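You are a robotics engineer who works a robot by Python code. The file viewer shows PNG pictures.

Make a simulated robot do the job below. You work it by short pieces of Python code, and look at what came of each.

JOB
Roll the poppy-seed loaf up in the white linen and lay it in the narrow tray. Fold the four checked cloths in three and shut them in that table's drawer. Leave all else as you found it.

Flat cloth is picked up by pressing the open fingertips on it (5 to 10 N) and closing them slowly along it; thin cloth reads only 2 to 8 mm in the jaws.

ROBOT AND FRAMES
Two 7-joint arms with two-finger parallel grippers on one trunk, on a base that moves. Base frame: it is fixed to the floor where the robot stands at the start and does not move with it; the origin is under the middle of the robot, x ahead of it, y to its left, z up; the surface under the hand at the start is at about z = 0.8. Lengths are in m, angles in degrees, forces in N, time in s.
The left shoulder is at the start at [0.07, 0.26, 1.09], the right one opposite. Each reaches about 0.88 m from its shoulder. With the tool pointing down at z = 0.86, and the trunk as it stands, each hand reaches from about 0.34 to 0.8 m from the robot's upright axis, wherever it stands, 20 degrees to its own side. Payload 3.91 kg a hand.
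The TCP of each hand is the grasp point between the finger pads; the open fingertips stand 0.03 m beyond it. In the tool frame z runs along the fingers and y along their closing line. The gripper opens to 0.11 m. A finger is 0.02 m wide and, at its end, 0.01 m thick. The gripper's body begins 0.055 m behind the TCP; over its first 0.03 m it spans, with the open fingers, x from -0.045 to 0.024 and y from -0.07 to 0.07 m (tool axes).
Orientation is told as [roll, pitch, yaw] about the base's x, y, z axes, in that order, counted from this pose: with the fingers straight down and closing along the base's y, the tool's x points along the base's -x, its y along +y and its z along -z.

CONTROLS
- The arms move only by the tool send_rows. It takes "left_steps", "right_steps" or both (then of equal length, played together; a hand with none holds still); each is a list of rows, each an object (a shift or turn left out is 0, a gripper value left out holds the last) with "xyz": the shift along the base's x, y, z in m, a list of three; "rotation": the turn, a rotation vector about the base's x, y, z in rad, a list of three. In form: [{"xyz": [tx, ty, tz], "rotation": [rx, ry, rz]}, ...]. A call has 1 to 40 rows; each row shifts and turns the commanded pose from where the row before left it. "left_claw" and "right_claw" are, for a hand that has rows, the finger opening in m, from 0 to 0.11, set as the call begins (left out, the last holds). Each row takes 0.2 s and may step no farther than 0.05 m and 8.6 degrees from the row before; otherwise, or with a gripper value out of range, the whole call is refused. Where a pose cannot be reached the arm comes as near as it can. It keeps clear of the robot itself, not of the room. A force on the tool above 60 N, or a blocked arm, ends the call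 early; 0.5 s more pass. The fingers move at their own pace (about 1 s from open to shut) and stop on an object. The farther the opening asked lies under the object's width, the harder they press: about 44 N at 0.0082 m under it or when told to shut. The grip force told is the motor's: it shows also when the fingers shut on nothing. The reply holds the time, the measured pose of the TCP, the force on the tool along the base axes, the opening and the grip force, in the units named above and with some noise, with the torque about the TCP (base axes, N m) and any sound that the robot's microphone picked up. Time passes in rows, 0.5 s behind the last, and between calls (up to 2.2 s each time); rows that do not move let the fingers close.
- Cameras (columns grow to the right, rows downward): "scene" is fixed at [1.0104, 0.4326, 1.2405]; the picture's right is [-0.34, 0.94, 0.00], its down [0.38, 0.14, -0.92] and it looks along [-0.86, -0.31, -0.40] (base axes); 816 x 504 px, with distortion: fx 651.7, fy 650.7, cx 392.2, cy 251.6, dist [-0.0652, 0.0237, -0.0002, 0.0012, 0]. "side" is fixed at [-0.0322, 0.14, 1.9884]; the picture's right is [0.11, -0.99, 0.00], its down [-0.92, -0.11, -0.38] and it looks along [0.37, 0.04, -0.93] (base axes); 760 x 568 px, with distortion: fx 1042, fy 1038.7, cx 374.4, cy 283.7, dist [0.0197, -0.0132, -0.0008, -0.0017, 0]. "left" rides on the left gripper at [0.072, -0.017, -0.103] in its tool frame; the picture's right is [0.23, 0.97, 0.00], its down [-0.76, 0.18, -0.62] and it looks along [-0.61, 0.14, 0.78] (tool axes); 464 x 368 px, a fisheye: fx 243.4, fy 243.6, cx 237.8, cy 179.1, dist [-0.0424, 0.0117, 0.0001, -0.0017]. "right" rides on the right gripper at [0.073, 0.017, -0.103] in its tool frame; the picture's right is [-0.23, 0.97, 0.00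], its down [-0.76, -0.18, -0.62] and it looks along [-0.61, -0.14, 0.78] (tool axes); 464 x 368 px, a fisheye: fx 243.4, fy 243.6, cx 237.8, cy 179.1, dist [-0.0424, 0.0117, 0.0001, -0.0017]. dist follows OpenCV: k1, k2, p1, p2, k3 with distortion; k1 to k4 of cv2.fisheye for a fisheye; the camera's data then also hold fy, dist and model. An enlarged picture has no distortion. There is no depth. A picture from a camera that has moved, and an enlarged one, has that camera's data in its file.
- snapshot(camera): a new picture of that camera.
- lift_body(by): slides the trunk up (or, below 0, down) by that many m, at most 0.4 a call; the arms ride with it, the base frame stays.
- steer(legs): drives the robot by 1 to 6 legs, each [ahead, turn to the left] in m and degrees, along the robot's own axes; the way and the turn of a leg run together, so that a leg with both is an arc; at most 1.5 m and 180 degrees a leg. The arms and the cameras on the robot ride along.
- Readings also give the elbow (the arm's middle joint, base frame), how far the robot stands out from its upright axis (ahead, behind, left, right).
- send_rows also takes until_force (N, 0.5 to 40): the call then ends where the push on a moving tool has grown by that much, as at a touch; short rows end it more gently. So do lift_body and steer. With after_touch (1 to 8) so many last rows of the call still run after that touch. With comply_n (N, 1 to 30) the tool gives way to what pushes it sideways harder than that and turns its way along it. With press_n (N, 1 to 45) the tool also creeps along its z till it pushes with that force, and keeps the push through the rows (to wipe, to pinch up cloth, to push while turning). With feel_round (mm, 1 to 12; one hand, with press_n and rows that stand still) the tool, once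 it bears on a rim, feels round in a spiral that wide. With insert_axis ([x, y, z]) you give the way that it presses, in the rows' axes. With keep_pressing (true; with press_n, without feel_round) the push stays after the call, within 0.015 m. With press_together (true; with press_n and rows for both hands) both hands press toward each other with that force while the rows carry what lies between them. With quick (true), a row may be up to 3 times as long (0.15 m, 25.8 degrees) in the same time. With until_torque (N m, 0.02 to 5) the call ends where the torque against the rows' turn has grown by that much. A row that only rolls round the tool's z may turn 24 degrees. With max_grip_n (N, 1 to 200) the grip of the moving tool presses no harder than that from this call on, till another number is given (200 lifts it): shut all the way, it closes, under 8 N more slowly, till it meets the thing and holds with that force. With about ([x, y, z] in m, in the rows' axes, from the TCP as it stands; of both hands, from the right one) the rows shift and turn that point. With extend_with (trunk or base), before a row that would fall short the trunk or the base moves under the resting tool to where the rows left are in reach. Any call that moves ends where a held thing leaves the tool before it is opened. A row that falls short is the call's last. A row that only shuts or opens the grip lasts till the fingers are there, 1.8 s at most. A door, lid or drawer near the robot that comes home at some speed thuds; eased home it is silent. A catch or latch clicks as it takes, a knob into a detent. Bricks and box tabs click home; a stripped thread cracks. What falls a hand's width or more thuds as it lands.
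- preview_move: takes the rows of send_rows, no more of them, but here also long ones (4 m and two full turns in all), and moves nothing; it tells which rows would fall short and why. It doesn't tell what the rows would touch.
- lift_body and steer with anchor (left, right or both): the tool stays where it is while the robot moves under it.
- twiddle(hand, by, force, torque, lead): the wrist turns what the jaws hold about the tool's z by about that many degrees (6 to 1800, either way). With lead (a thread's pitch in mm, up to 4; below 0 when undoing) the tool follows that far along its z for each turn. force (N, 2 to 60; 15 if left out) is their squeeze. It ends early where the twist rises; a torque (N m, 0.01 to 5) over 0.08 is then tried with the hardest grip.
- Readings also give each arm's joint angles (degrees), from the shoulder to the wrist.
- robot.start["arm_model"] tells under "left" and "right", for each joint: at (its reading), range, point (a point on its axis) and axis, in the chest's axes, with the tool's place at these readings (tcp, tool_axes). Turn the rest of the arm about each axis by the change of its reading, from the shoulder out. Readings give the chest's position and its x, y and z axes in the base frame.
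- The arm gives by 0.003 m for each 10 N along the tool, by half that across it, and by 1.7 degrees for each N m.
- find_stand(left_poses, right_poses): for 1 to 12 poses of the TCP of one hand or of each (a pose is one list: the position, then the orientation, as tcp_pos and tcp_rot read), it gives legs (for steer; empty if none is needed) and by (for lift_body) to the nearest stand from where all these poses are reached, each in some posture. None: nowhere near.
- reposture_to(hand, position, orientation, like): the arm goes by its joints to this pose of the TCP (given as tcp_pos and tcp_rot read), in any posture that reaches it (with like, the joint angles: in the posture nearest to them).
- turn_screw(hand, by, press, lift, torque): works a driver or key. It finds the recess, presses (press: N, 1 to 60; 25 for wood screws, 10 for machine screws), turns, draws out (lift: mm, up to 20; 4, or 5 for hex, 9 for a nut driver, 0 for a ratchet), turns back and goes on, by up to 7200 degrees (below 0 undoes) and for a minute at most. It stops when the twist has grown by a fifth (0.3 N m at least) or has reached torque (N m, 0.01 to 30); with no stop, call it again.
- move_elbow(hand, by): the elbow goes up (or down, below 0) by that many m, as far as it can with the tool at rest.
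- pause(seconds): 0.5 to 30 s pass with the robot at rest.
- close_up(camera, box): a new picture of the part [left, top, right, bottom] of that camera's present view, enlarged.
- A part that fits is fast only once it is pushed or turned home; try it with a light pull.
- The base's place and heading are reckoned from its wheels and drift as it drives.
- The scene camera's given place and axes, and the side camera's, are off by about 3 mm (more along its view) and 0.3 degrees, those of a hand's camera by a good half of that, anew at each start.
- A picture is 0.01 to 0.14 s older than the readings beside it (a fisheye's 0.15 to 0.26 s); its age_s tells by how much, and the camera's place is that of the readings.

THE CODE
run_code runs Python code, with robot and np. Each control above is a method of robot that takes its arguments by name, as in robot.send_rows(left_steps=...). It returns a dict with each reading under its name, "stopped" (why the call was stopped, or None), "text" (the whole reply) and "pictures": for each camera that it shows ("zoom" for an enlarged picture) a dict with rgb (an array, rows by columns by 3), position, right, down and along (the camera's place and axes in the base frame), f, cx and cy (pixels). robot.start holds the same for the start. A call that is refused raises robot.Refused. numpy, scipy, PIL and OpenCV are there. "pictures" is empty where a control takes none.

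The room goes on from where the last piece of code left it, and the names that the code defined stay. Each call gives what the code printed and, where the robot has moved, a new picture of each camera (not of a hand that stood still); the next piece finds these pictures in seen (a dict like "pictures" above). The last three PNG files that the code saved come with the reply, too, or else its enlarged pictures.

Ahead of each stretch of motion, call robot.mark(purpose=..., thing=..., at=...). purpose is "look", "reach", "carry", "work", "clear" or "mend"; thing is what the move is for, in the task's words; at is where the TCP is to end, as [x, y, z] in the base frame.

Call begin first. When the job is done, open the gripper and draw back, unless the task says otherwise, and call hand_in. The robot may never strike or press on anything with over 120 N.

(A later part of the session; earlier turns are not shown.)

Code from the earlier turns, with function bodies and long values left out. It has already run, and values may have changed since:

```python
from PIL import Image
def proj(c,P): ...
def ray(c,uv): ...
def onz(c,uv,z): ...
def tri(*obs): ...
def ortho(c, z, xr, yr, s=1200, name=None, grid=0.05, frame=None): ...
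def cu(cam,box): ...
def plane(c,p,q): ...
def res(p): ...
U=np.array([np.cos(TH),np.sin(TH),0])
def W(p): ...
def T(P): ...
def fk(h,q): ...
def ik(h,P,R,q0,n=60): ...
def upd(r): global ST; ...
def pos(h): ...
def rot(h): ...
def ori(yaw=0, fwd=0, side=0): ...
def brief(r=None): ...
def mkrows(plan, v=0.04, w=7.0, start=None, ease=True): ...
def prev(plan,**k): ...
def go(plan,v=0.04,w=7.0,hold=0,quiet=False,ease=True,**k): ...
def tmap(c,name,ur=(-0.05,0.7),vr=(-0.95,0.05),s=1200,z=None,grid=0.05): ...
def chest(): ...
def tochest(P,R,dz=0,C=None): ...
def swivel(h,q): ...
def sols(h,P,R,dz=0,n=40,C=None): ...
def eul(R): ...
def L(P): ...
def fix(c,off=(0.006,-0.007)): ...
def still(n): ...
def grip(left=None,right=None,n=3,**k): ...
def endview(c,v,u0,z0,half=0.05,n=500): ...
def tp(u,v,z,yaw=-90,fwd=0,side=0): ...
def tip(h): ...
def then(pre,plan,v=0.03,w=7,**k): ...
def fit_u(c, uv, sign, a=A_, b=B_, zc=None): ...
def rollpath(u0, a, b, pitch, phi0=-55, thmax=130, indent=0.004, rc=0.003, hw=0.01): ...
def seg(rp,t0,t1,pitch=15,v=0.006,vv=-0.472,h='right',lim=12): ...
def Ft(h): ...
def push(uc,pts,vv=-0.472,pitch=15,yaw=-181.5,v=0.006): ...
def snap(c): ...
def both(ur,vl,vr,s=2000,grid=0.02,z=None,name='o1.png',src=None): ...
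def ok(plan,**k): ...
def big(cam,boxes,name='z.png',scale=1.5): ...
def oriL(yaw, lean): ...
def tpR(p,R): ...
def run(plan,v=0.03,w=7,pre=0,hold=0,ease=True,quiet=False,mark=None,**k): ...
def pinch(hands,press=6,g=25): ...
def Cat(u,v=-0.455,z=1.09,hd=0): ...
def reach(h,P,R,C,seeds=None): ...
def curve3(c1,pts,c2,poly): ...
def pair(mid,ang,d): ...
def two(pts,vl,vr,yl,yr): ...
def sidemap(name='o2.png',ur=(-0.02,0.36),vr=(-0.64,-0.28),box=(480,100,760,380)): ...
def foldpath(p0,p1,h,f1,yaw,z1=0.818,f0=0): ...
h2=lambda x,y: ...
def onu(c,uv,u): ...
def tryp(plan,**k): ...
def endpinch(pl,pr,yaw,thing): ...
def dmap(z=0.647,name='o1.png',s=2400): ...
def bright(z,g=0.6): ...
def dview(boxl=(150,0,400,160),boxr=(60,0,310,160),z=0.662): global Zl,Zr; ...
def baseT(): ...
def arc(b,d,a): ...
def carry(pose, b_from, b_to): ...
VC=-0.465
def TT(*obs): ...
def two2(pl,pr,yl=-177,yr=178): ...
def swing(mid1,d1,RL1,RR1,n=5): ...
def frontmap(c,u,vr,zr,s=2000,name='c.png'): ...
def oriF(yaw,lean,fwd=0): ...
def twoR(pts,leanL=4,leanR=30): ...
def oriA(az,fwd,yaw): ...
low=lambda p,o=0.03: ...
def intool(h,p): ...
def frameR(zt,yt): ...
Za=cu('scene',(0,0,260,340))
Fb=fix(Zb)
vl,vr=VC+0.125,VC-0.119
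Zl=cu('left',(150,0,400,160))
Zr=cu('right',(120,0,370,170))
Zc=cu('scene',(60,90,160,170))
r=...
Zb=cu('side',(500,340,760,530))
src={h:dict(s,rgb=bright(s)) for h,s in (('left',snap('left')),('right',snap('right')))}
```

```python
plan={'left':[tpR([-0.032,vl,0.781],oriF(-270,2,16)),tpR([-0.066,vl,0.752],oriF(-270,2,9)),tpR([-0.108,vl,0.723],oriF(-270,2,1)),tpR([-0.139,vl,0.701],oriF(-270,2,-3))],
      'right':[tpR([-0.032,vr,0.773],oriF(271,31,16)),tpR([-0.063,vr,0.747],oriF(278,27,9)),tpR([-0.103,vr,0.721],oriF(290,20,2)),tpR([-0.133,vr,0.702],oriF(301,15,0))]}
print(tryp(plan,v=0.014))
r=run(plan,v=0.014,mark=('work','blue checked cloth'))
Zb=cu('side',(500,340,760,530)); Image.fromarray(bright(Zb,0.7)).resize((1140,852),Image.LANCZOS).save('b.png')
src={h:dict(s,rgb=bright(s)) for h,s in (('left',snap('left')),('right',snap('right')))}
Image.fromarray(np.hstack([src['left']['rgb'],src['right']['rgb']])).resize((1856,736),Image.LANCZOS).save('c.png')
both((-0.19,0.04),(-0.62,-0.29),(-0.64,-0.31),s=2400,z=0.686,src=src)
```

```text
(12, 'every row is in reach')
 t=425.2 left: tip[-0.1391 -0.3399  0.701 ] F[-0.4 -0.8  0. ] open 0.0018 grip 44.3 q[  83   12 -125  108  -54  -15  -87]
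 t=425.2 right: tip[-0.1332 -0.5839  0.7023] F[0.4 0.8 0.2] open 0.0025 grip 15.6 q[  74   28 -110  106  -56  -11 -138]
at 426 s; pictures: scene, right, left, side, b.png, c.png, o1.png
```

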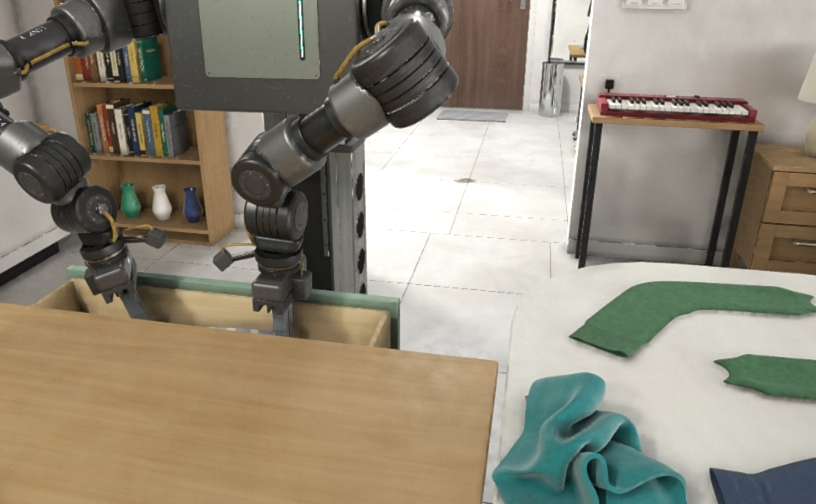

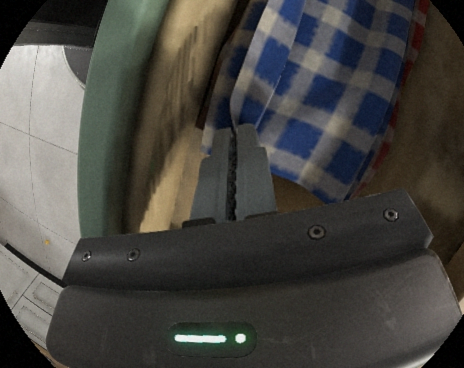

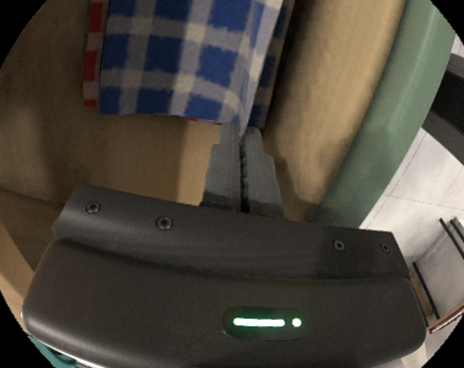

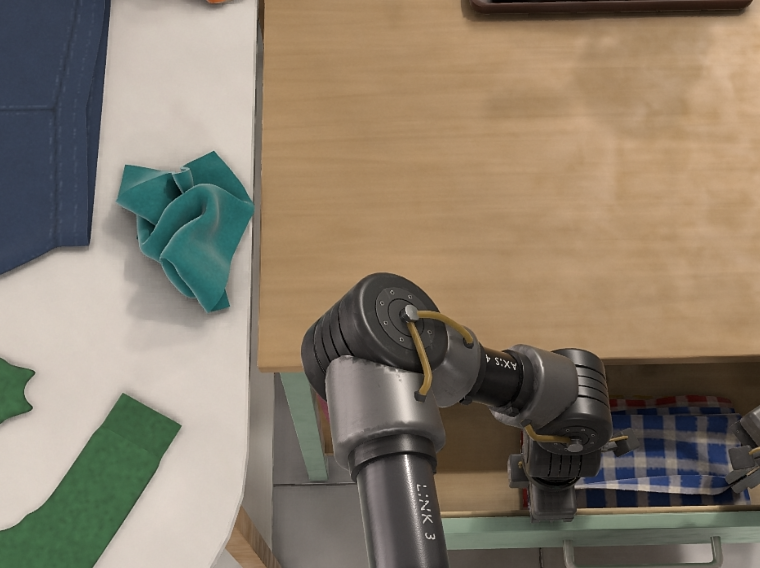

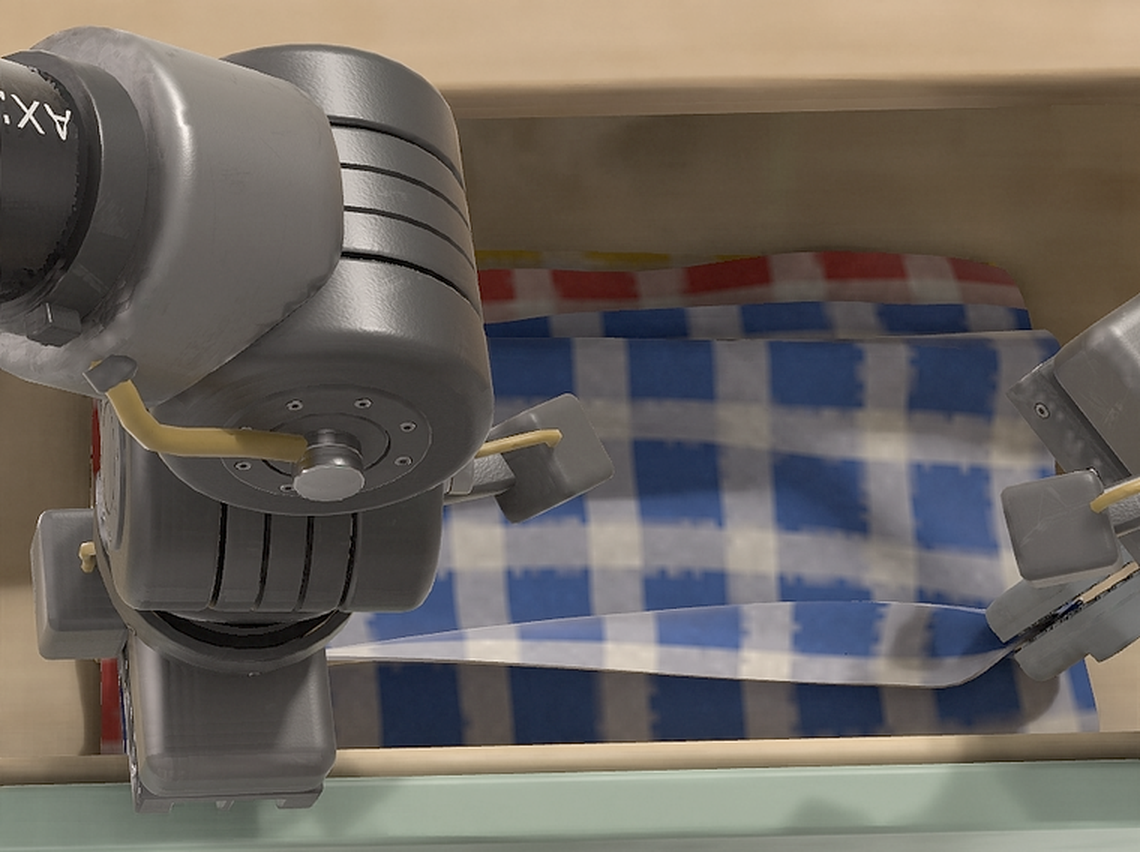

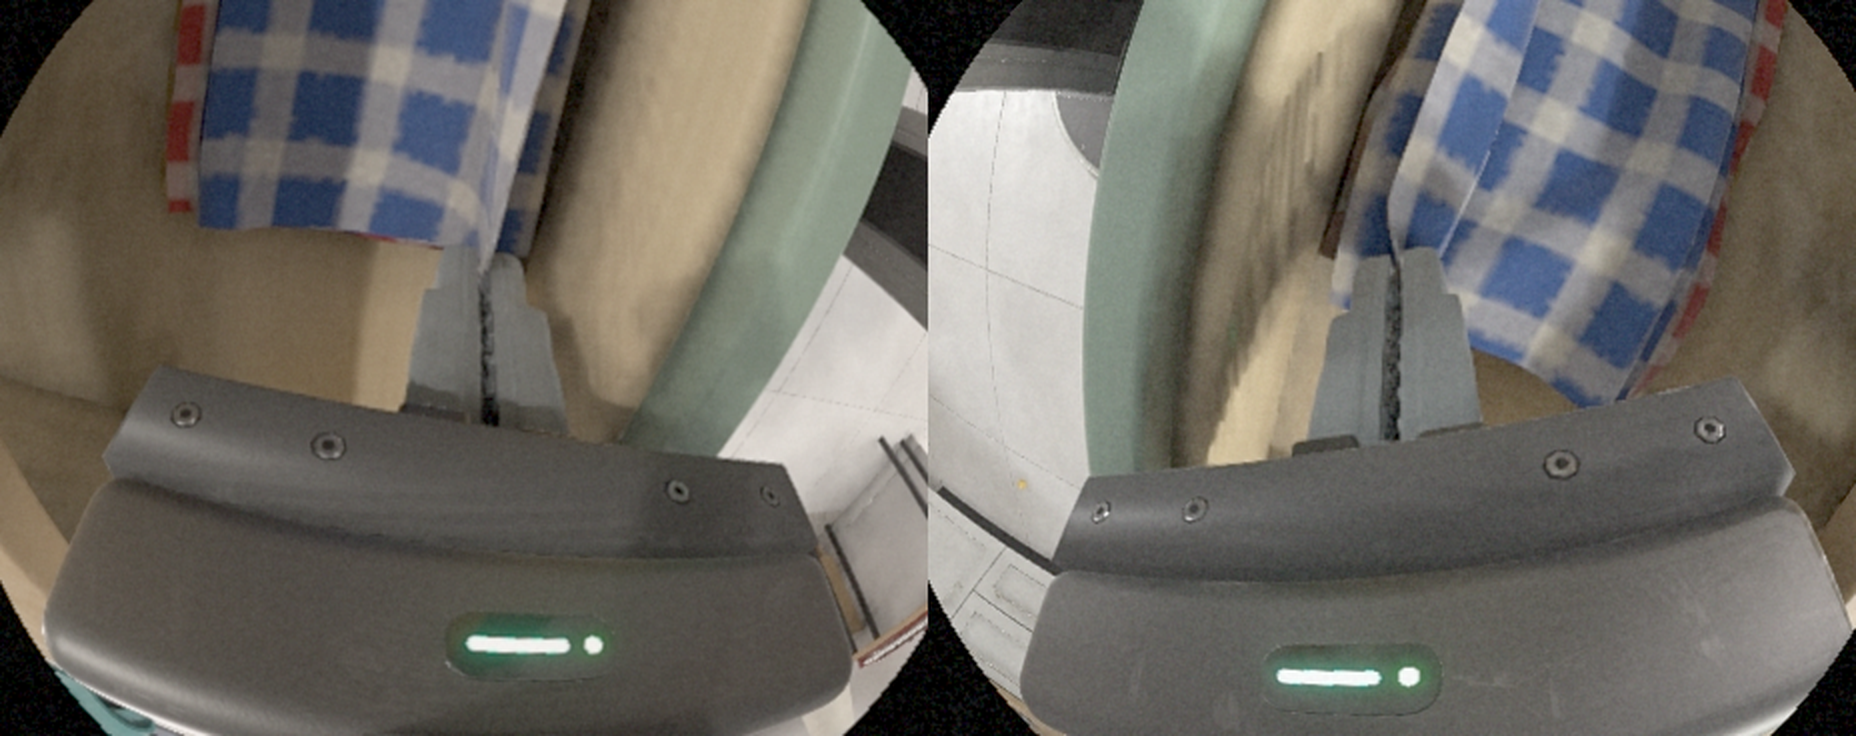

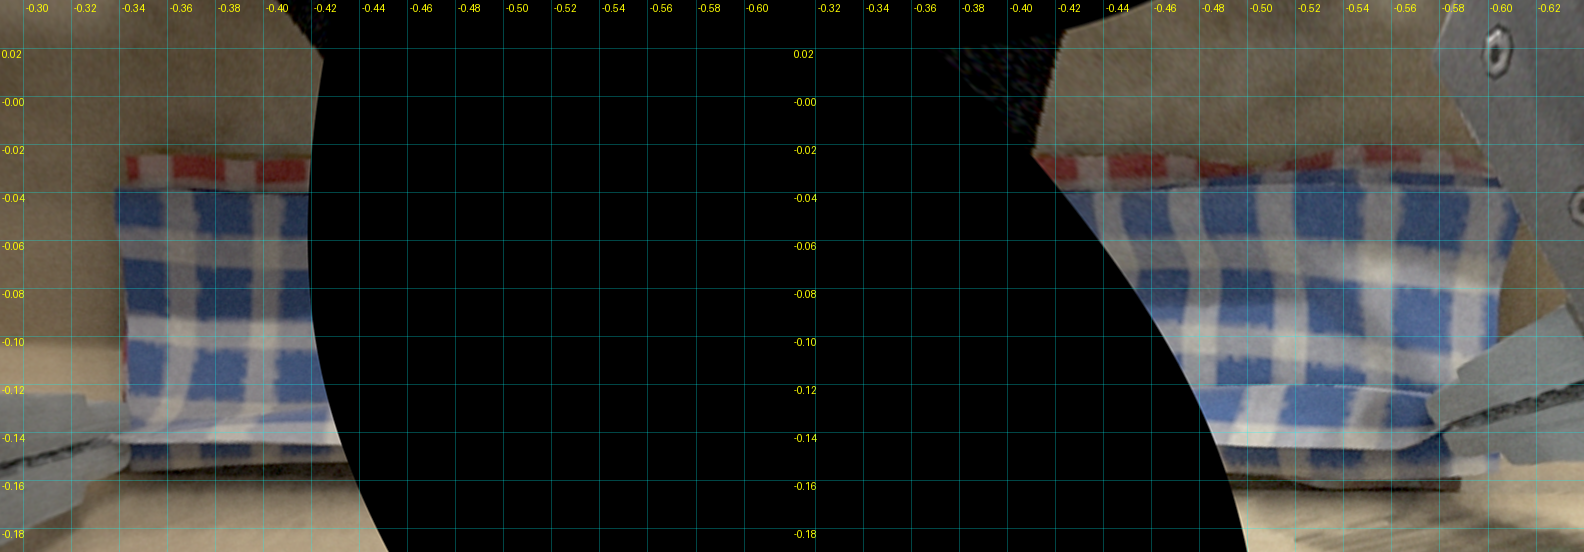

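```python
plan={'left':[tpR([-0.105,vl,0.735],oriF(-270,2,2)),tpR([-0.055,vl,0.785],oriF(-270,2,12)),tpR([-0.021,vl,0.802],oriF(-270,2,18)),tpR([-0.021,vl,0.783],oriF(-270,2,20))],
      'right':[tpR([-0.10,vr,0.733],oriF(290,20,2)),tpR([-0.053,vr,0.778],oriF(277,28,12)),tpR([-0.022,vr,0.793],oriF(272,32,18)),tpR([-0.022,vr,0.775],oriF(272,32,20))]}
r=run(plan,v=0.016,mark=('mend','blue checked cloth'))
plan={'left':[tpR([-0.035,vl,0.762],oriF(-270,2,17)),tpR([-0.065,vl,0.735],oriF(-270,2,12)),tpR([-0.098,vl,0.712],oriF(-270,2,8)),tpR([-0.121,vl,0.699],oriF(-270,2,6))],
      'right':[tpR([-0.033,vr,0.756],oriF(274,31,17)),tpR([-0.06,vr,0.732],oriF(282,26,12)),tpR([-0.088,vr,0.712],oriF(293,20,7)),tpR([-0.108,vr,0.700],oriF(301,16,5))]}
if r and not r['stopped']: r=run(plan,v=0.013,mark=('work','blue checked cloth'))
Zb=cu('side',(500,340,760,530)); Image.fromarray(bright(Zb,0.7)).resize((1140,852),Image.LANCZOS).save('b.png')
src={h:dict(s,rgb=bright(s)) for h,s in (('left',snap('left')),('right',snap('right')))}
Image.fromarray(np.hstack([src['left']['rgb'],src['right']['rgb']])).resize((1856,736),Image.LANCZOS).save('c.png')
both((-0.19,0.04),(-0.62,-0.29),(-0.64,-0.31),s=2400,z=0.682,src=src)
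```

```text
t=428.4 left: tip[-0.0212 -0.3402  0.7836] F[-0.8 -1.  -0.2] open 0.0018 grip 43.6 q[  94   12 -124  110  -56  -27  -85]
 t=428.4 right: tip[-0.0214 -0.5845  0.7749] F[0.5 0.6 0.4] open 0.0026 grip 15.8 q[  70   43 -100  109  -34  -17 -137]
 t=431.2 left: tip[-0.1208 -0.3397  0.698 ] F[-0.5 -0.5 -0.1] open 0.0018 grip 43.9 q[  83   11 -127  110  -54  -25  -85]
 t=431.2 right: tip[-0.108  -0.5835  0.7003] F[0.5 0.5 0.3] open 0.0025 grip 15.5 q[  74   28 -109  104  -54  -13 -141]
at 431 s; pictures: scene, right, left, side, b.png, c.png, o1.png
```

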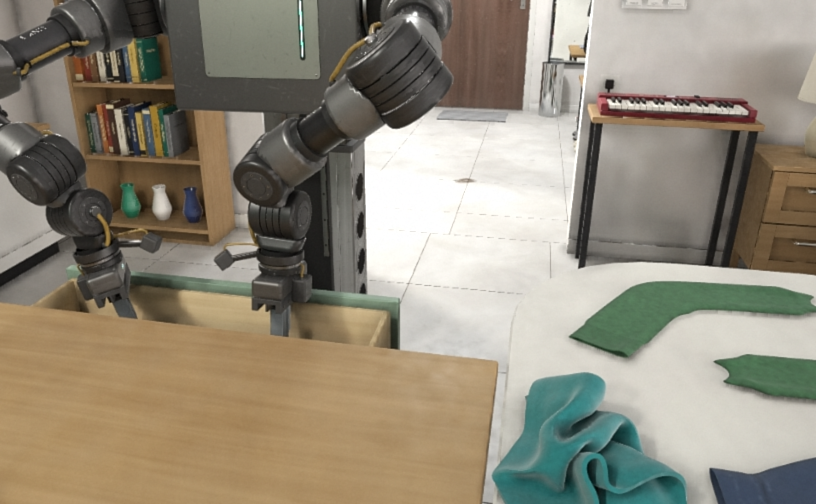

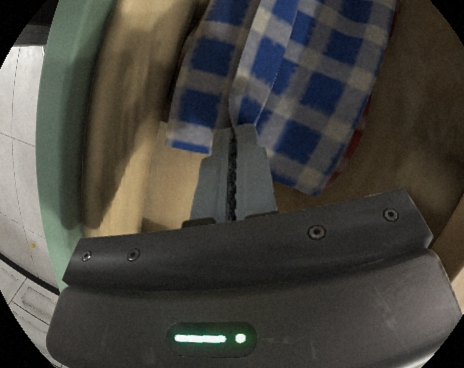

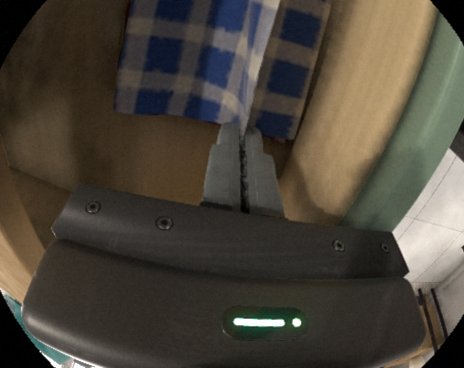

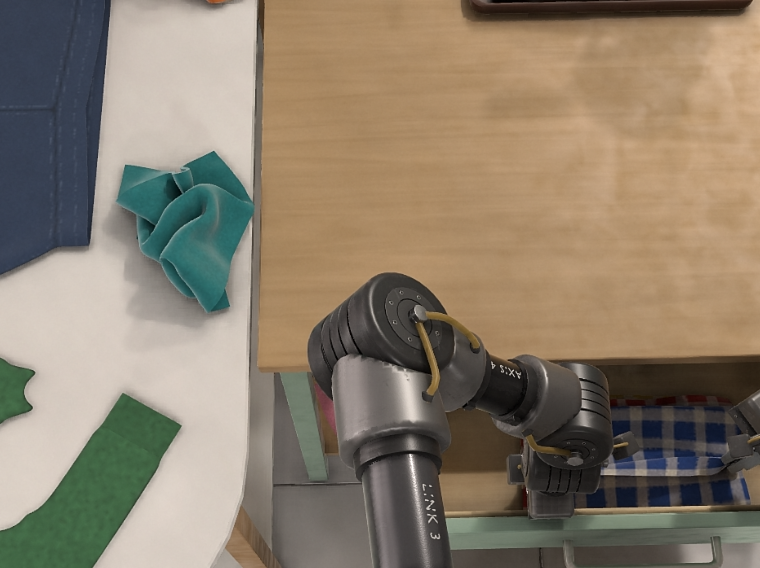

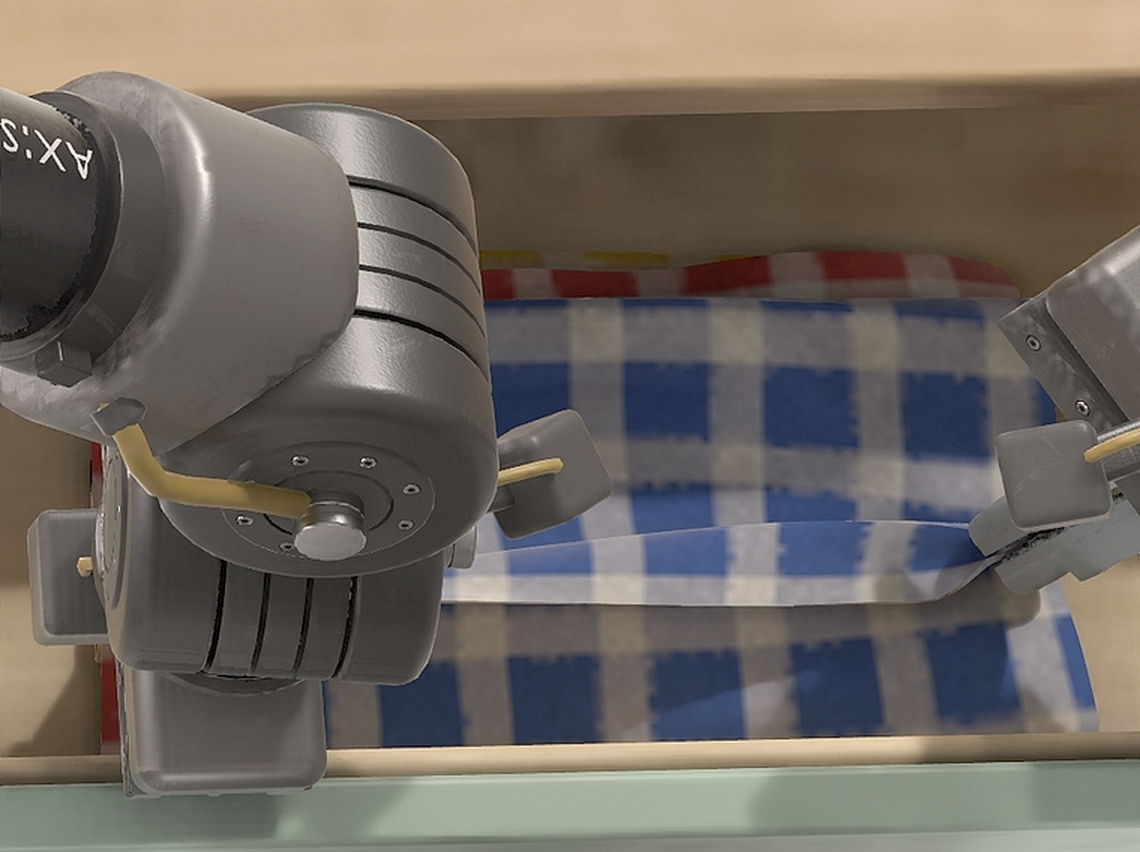

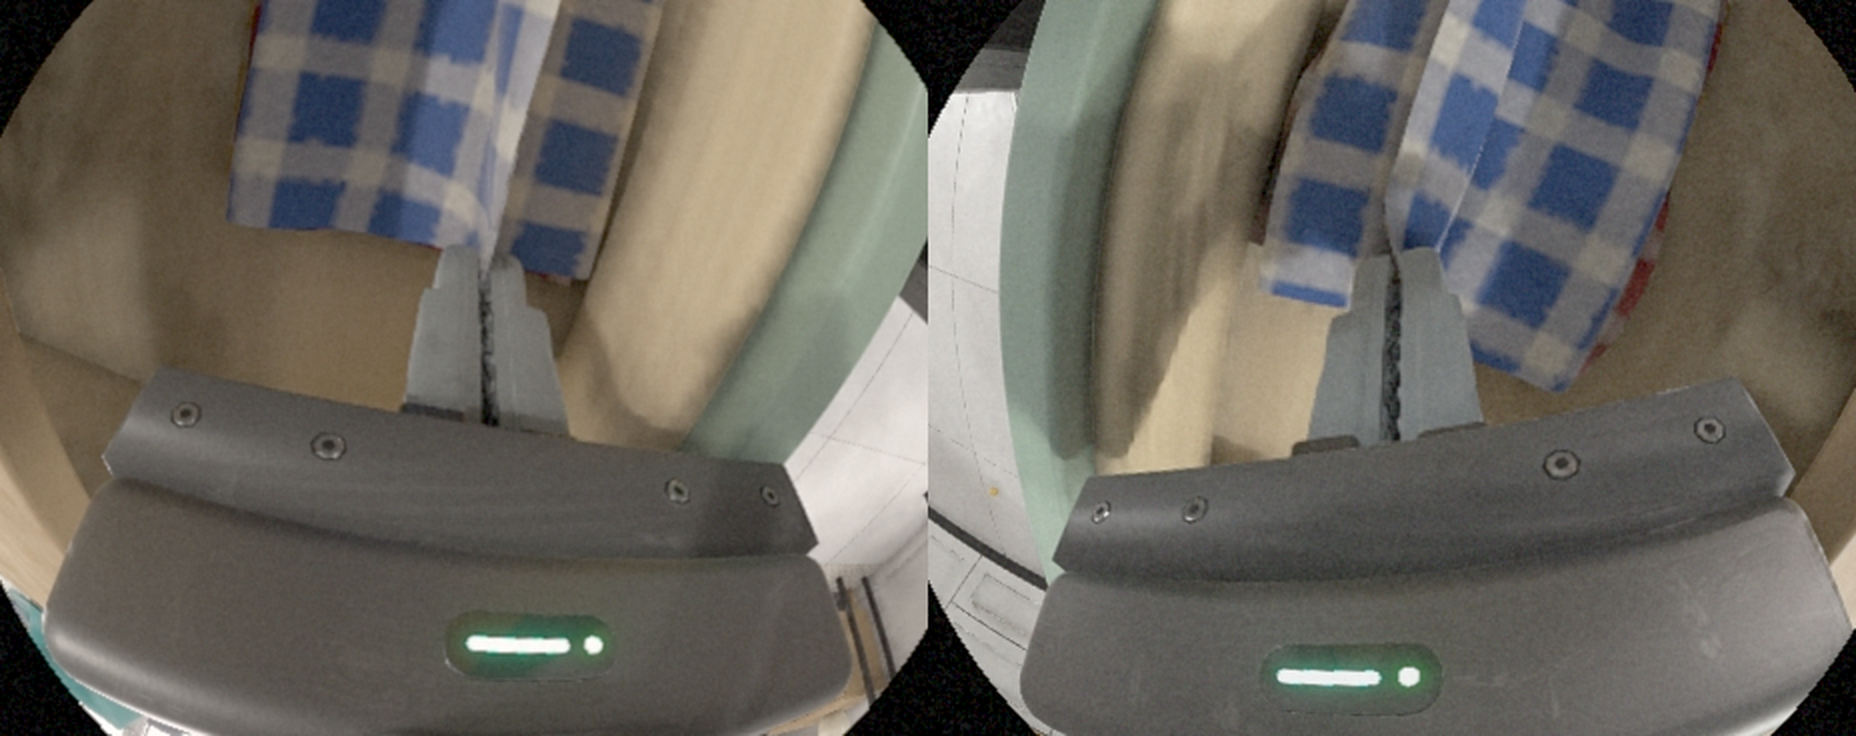

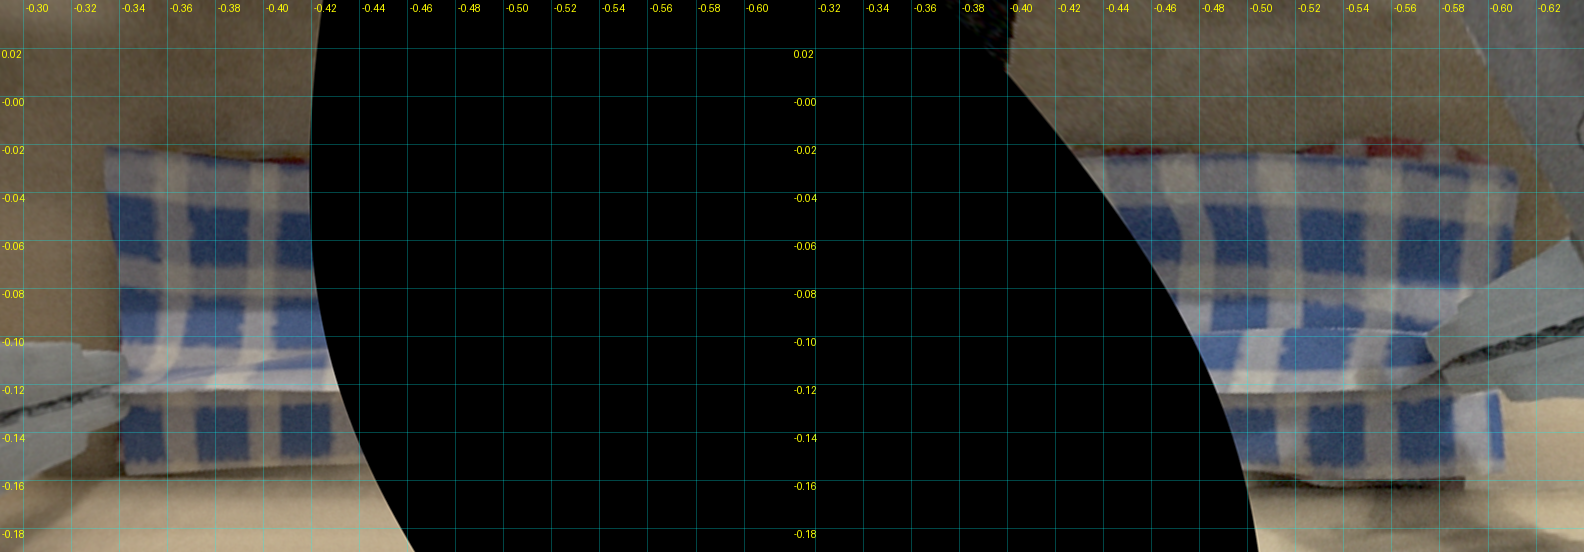

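```python
plan={'left':[tpR([-0.143,vl+0.002,0.696],oriF(-270,2,-2)),tpR([-0.145,vl+0.035,0.706],oriF(-270,3,-4)),tpR([-0.128,vl+0.05,0.78],oriF(-262,5,-2)),tpR([-0.11,vl+0.075,0.89],oriF(-235,8,0))],
      'right':[tpR([-0.142,vr-0.008,0.698],oriF(298,14,-2)),tpR([-0.144,vr-0.04,0.712],oriF(295,14,-3)),tpR([-0.13,vr-0.05,0.79],oriF(280,12,0)),tpR([-0.12,vr-0.055,0.89],oriF(245,10,0))]}
r=run(plan,v=[0.01,0.02,0.035,0.045],pre=2,left_claw=0.018,right_claw=0.018,max_grip_n=200,mark=('clear','blue checked cloth'))
Zb=cu('side',(500,340,760,530)); Image.fromarray(bright(Zb,0.7)).resize((1140,852),Image.LANCZOS).save('b.png')
src={h:dict(s,rgb=bright(s)) for h,s in (('left',cu('left',(160,0,400,150))),('right',cu('right',(80,0,320,150))))}
Image.fromarray(np.hstack([src['left']['rgb'],src['right']['rgb']])).resize((1670,835),Image.LANCZOS).save('c.png')
both((-0.19,0.04),(-0.62,-0.29),(-0.64,-0.31),s=2400,z=0.684,src=src)
```

```text
t=435.4 left: tip[-0.1101 -0.2657  0.8905] F[-1.  -0.1  0.1] open 0.0178 grip 0.0 q[ 108   32 -118  132  -60   -6  -49]
 t=435.4 right: tip[-0.1206 -0.6391  0.8898] F[ 0.6  0.3 -0.3] open 0.0185 grip 0.0 q[  98   37 -104  134  -70   -7  -60]
at 435 s; pictures: scene, right, left, side, b.png, c.png, o1.png
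```

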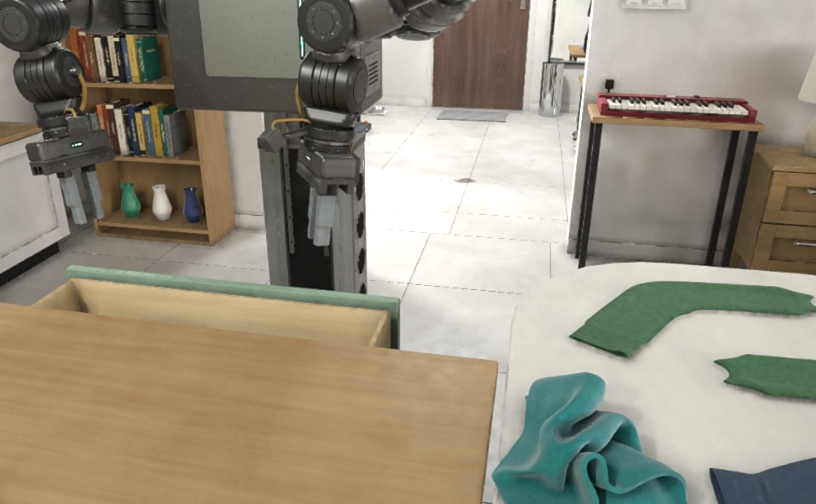

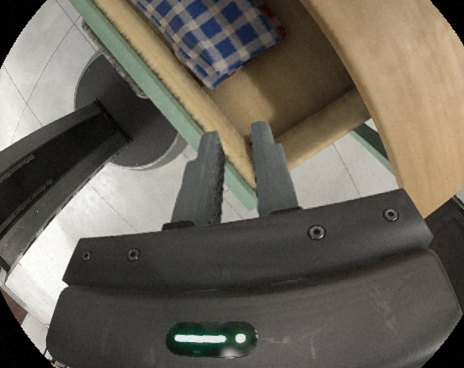

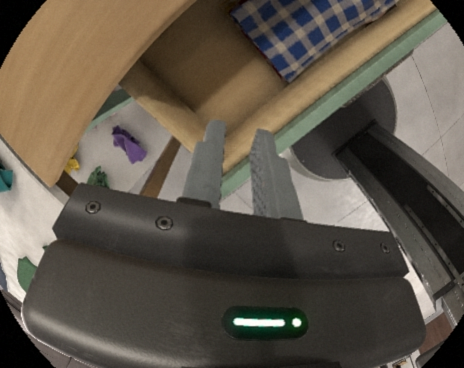

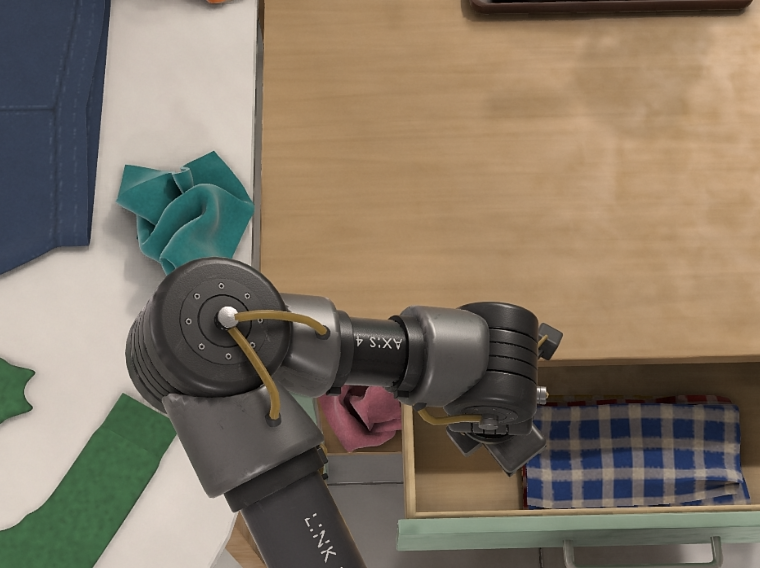

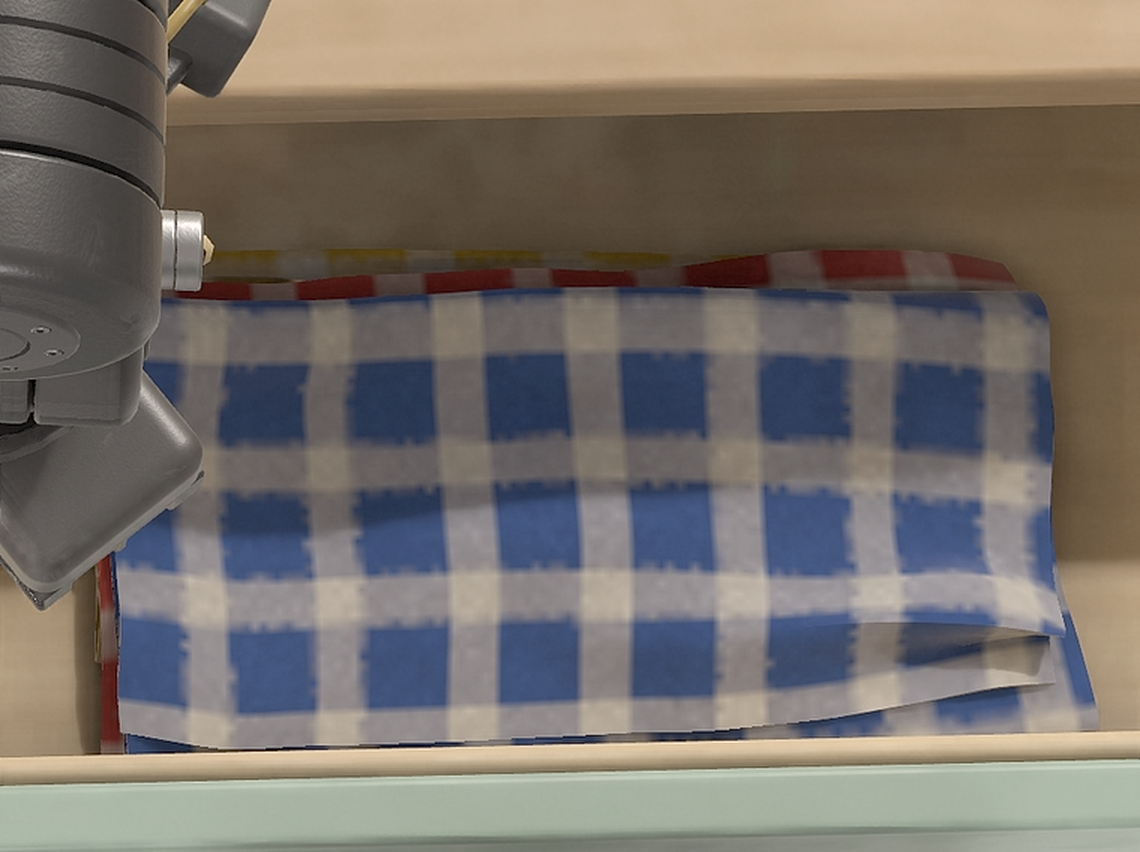

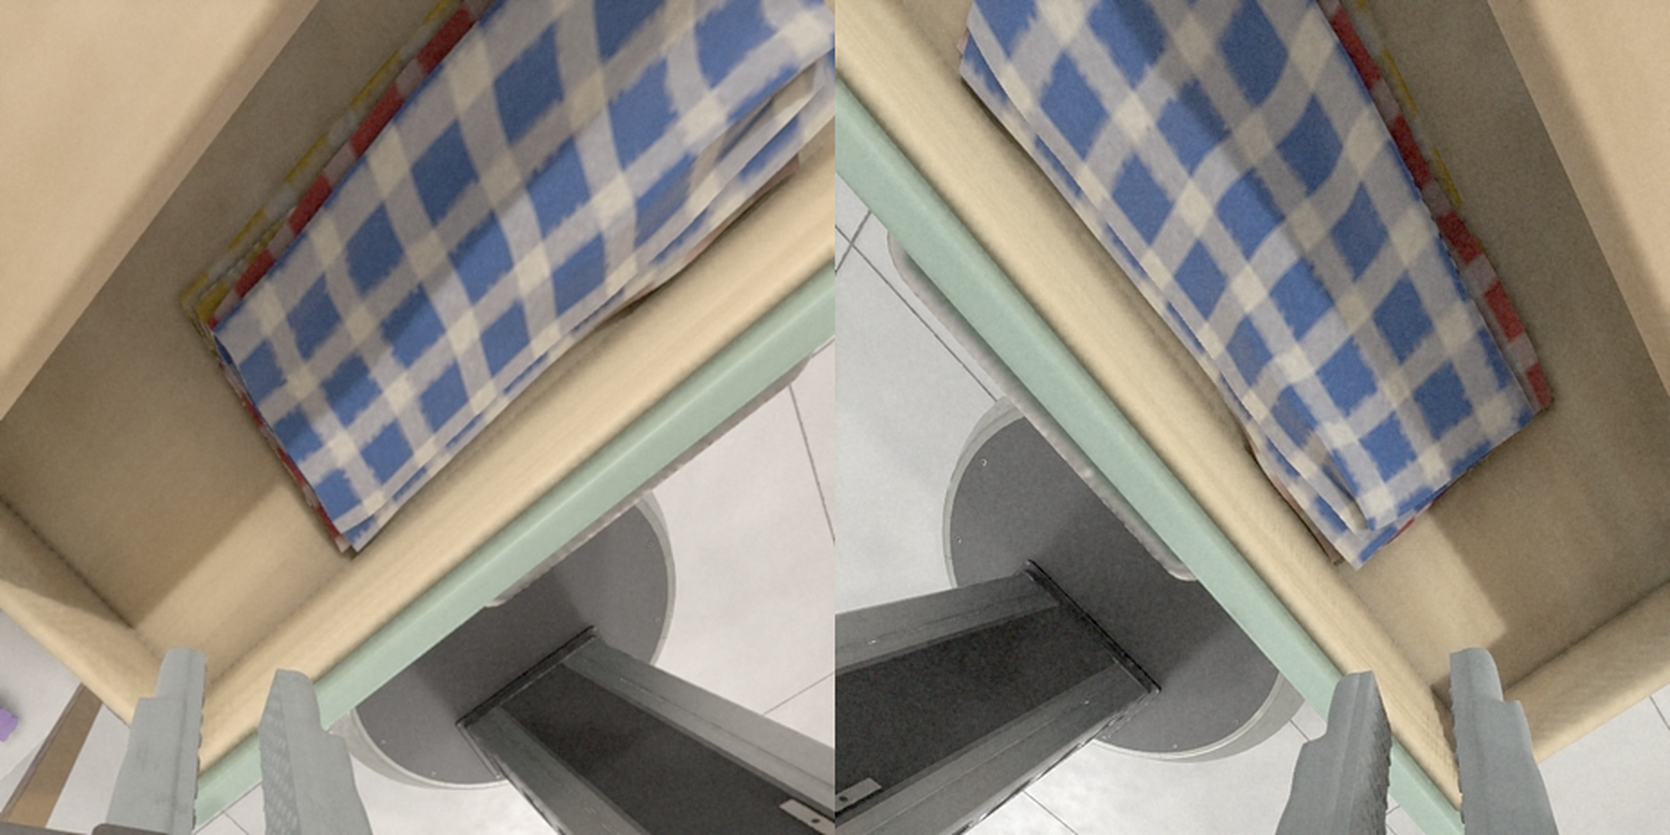

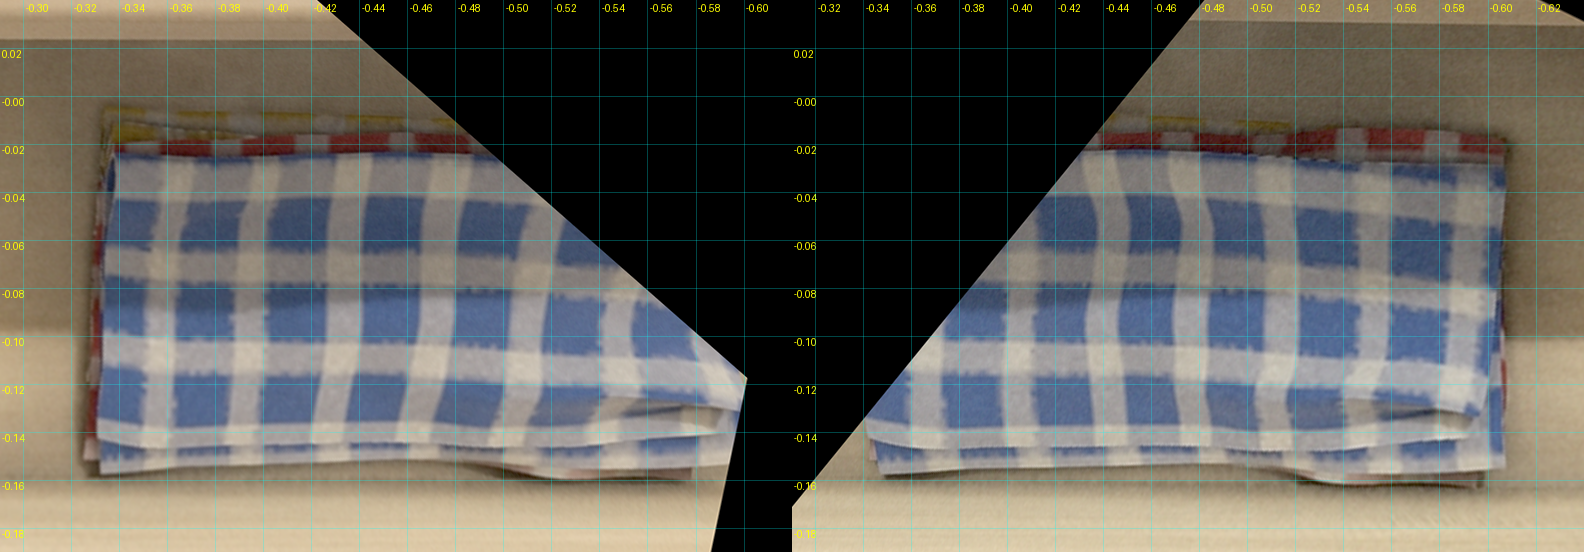

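```python
b0=baseT(); C0=Cat(b0[0],b0[1],1.19,b0[2]); print(b0)
sdr=[[98,37,-104,134,-70,-7,-60],[80,24,-124,110,-48,-10,0],[70,20,-120,130,-50,-50,0]]
for v in (-0.60,-0.66):
  for side in (0,15):
    print(v,side)
    for u,z,f in [(-0.235,0.80,15),(-0.225,0.72,22),(-0.12,0.72,35),(0.03,0.712,54)]:
        print('   ',u,z,f,reach('right',*tp(u,v,z,180,f,side),C0,sdr))
Zb=cu('side',(380,480,760,568)); tmap(fix(Zb),'a.png',(-0.28,-0.12),(-0.60,-0.12),2500,z=0.76,grid=0.02)
z=cu('right',(60,0,280,230)); tmap(dict(z,rgb=bright(z)),'b.png',(-0.28,-0.12),(-0.80,-0.48),3000,z=0.76,grid=0.02)
```

```text
(np.float64(-0.5268125683306918), np.float64(-0.450364450027775), np.float64(0.0))
-0.6 0
    -0.235 0.8 15 None
    -0.225 0.72 22 None
    -0.12 0.72 35 (np.float64(0.0), array([  81.,   -9., -147.,  124.,  -82.,  -61.,   62.]))
    0.03 0.712 54 (np.float64(15.1), array([  68.,   23., -132.,  103.,   18.,  -76.,  -70.]))
-0.6 15
    -0.235 0.8 15 None
    -0.225 0.72 22 (np.float64(6.8), array([  62.,   33., -119.,  137.,  -48.,  -71.,  -14.]))
    -0.12 0.72 35 (np.float64(17.4), array([  48.,   44., -105.,  127.,    1.,  -66.,  -80.]))
    0.03 0.712 54 (np.float64(28.1), array([  57.,   35., -119.,  103.,   32.,  -51.,  -96.]))
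-0.66 0
    -0.235 0.8 15 None
    -0.225 0.72 22 None
    -0.12 0.72 35 (np.float64(2.8), array([  79.,    7., -144.,  127.,  -81.,  -70.,   49.]))
    0.03 0.712 54 (np.float64(11.8), array([  67.,   31., -135.,  104.,   35.,  -70.,  -85.]))
-0.66 15
    -0.235 0.8 15 None
    -0.225 0.72 22 (np.float64(6.2), array([  48.,   55., -108.,  138.,  -19.,  -63.,  -60.]))
    -0.12 0.72 35 (np.float64(16.6), array([  44.,   55., -100.,  127.,    2.,  -57.,  -86.]))
    0.03 0.712 54 (np.float64(40.1), array([  48.,   45., -105.,  104.,   25.,  -42., -101.]))
at 435 s; pictures: a.png, b.png
```

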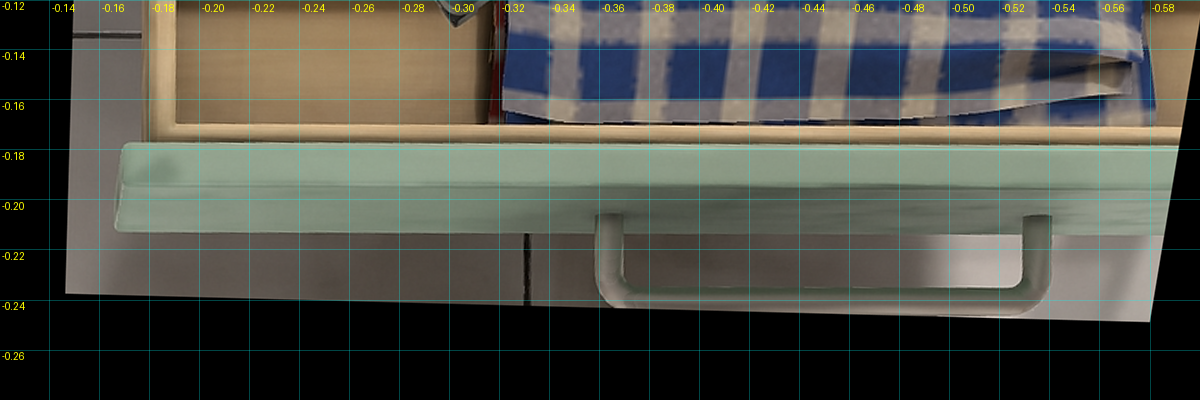

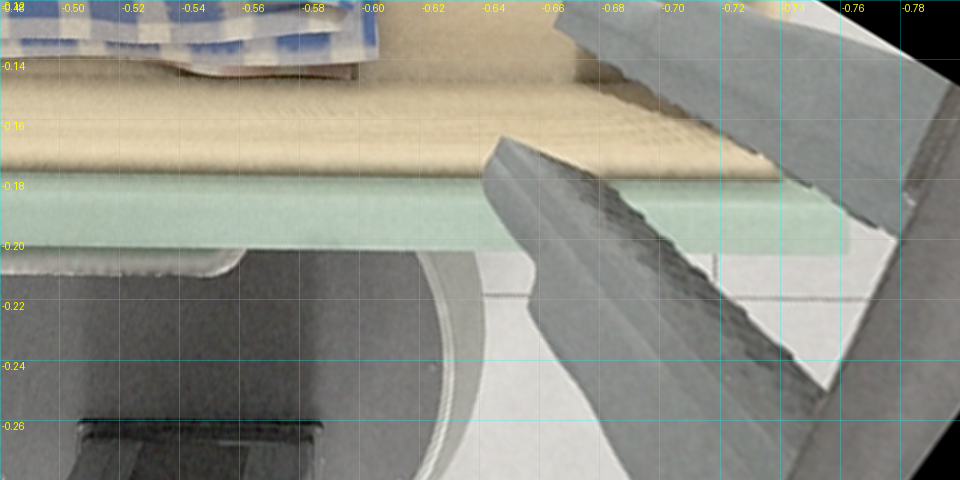

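```python
C2=Cat(-0.652,b0[1],1.19,0)
for side in (8,16):
    print(side)
    for u,z,f in [(-0.235,0.80,15),(-0.222,0.72,24),(-0.12,0.72,36),(-0.04,0.716,46),(0.035,0.712,54)]:
        print('   ',u,z,f,reach('right',*tp(u,-0.605,z,190,f,side),C2,sdr))
```

```text
8
    -0.235 0.8 15 (np.float64(13.8), array([  85.,   28., -110.,  130.,  -70.,  -34.,   -3.]))
    -0.222 0.72 24 (np.float64(22.9), array([  69.,   30., -110.,  121.,  -58.,  -54.,  -22.]))
    -0.12 0.72 36 (np.float64(35.3), array([  67.,   33., -108.,  109.,  -33.,  -56.,  -53.]))
    -0.04 0.716 46 (np.float64(40.9), array([  62.,   32., -106.,   96.,   -9.,  -53.,  -78.]))
    0.035 0.712 54 (np.float64(38.9), array([  62.,   27., -108.,   80.,    4.,  -45.,  -87.]))
16
    -0.235 0.8 15 (np.float64(13.6), array([  81.,   37., -107.,  130.,  -58.,  -34.,  -19.]))
    -0.222 0.72 24 (np.float64(22.5), array([  64.,   40., -106.,  122.,  -39.,  -50.,  -47.]))
    -0.12 0.72 36 (np.float64(35.2), array([  64.,   39., -107.,  109.,  -18.,  -47.,  -69.]))
    -0.04 0.716 46 (np.float64(36.9), array([  64.,   35., -110.,   96.,   -1.,  -42.,  -82.]))
    0.035 0.712 54 (np.float64(40.4), array([  60.,   30., -107.,   79.,    7.,  -33.,  -91.]))
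at 435 s; pictures: none, as the robot has not moved
```

```python
robot.mark(purpose='reach',thing="table's drawer",at=L(pos('right')-0.125*U))
upd(robot.steer(legs=[[-0.125,0]])); brief()
vv=-0.607
r=run({'right':[tp(-0.243,-0.615,0.80,205,14,8),tp(-0.226,vv,0.722,186,25,8)]},v=0.03,w=7,mark=('reach',"table's drawer"))
if r and not r['stopped']:
    r=run({'right':[tp(-0.195,vv,0.722,186,28,8)]},v=0.007,mark=('work',"table's drawer"),ease=False)
print(Ft('right'))
```

```text
t=437.0 stopped=None
 left: T[-0.2399 -0.2623  0.9205] rot[-0.2, 8.1, 133.0] F[-1.3, -0.4, 0.4] open 0.0178 grip 0.0 q[107.8, 31.6, -118.1, 131.7, -60.2, -6.0, -49.0] elb[-0.259 -0.018  1.279]
 right: T[-0.2499 -0.6444  0.9197] rot[0.2, 10.4, -106.8] F[0.4, 0.1, 0.0] open 0.0185 grip 0.0 q[97.9, 36.9, -103.7, 133.4, -70.2, -6.8, -60.4] elb[-0.269 -0.916  1.227]
 base T[-0.6514 -0.4497] hd -0.3 chest z 1.1902
 t=439.5 right: tip[-0.225  -0.6071  0.721 ] F[ 0.6 -0.2  0.2] open 0.0185 grip 0.1 q[  70   30 -112  121  -57  -55  -18]
 t=440.9 right: tip[-0.1979 -0.6074  0.7212] F[-5.8 -0.9 -1.5] open 0.0185 grip 0.2 q[  70   32 -110  118  -51  -55  -27]
[-5.8 -0.9 -1.5]
at 441 s; pictures: scene, right, left, side
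```

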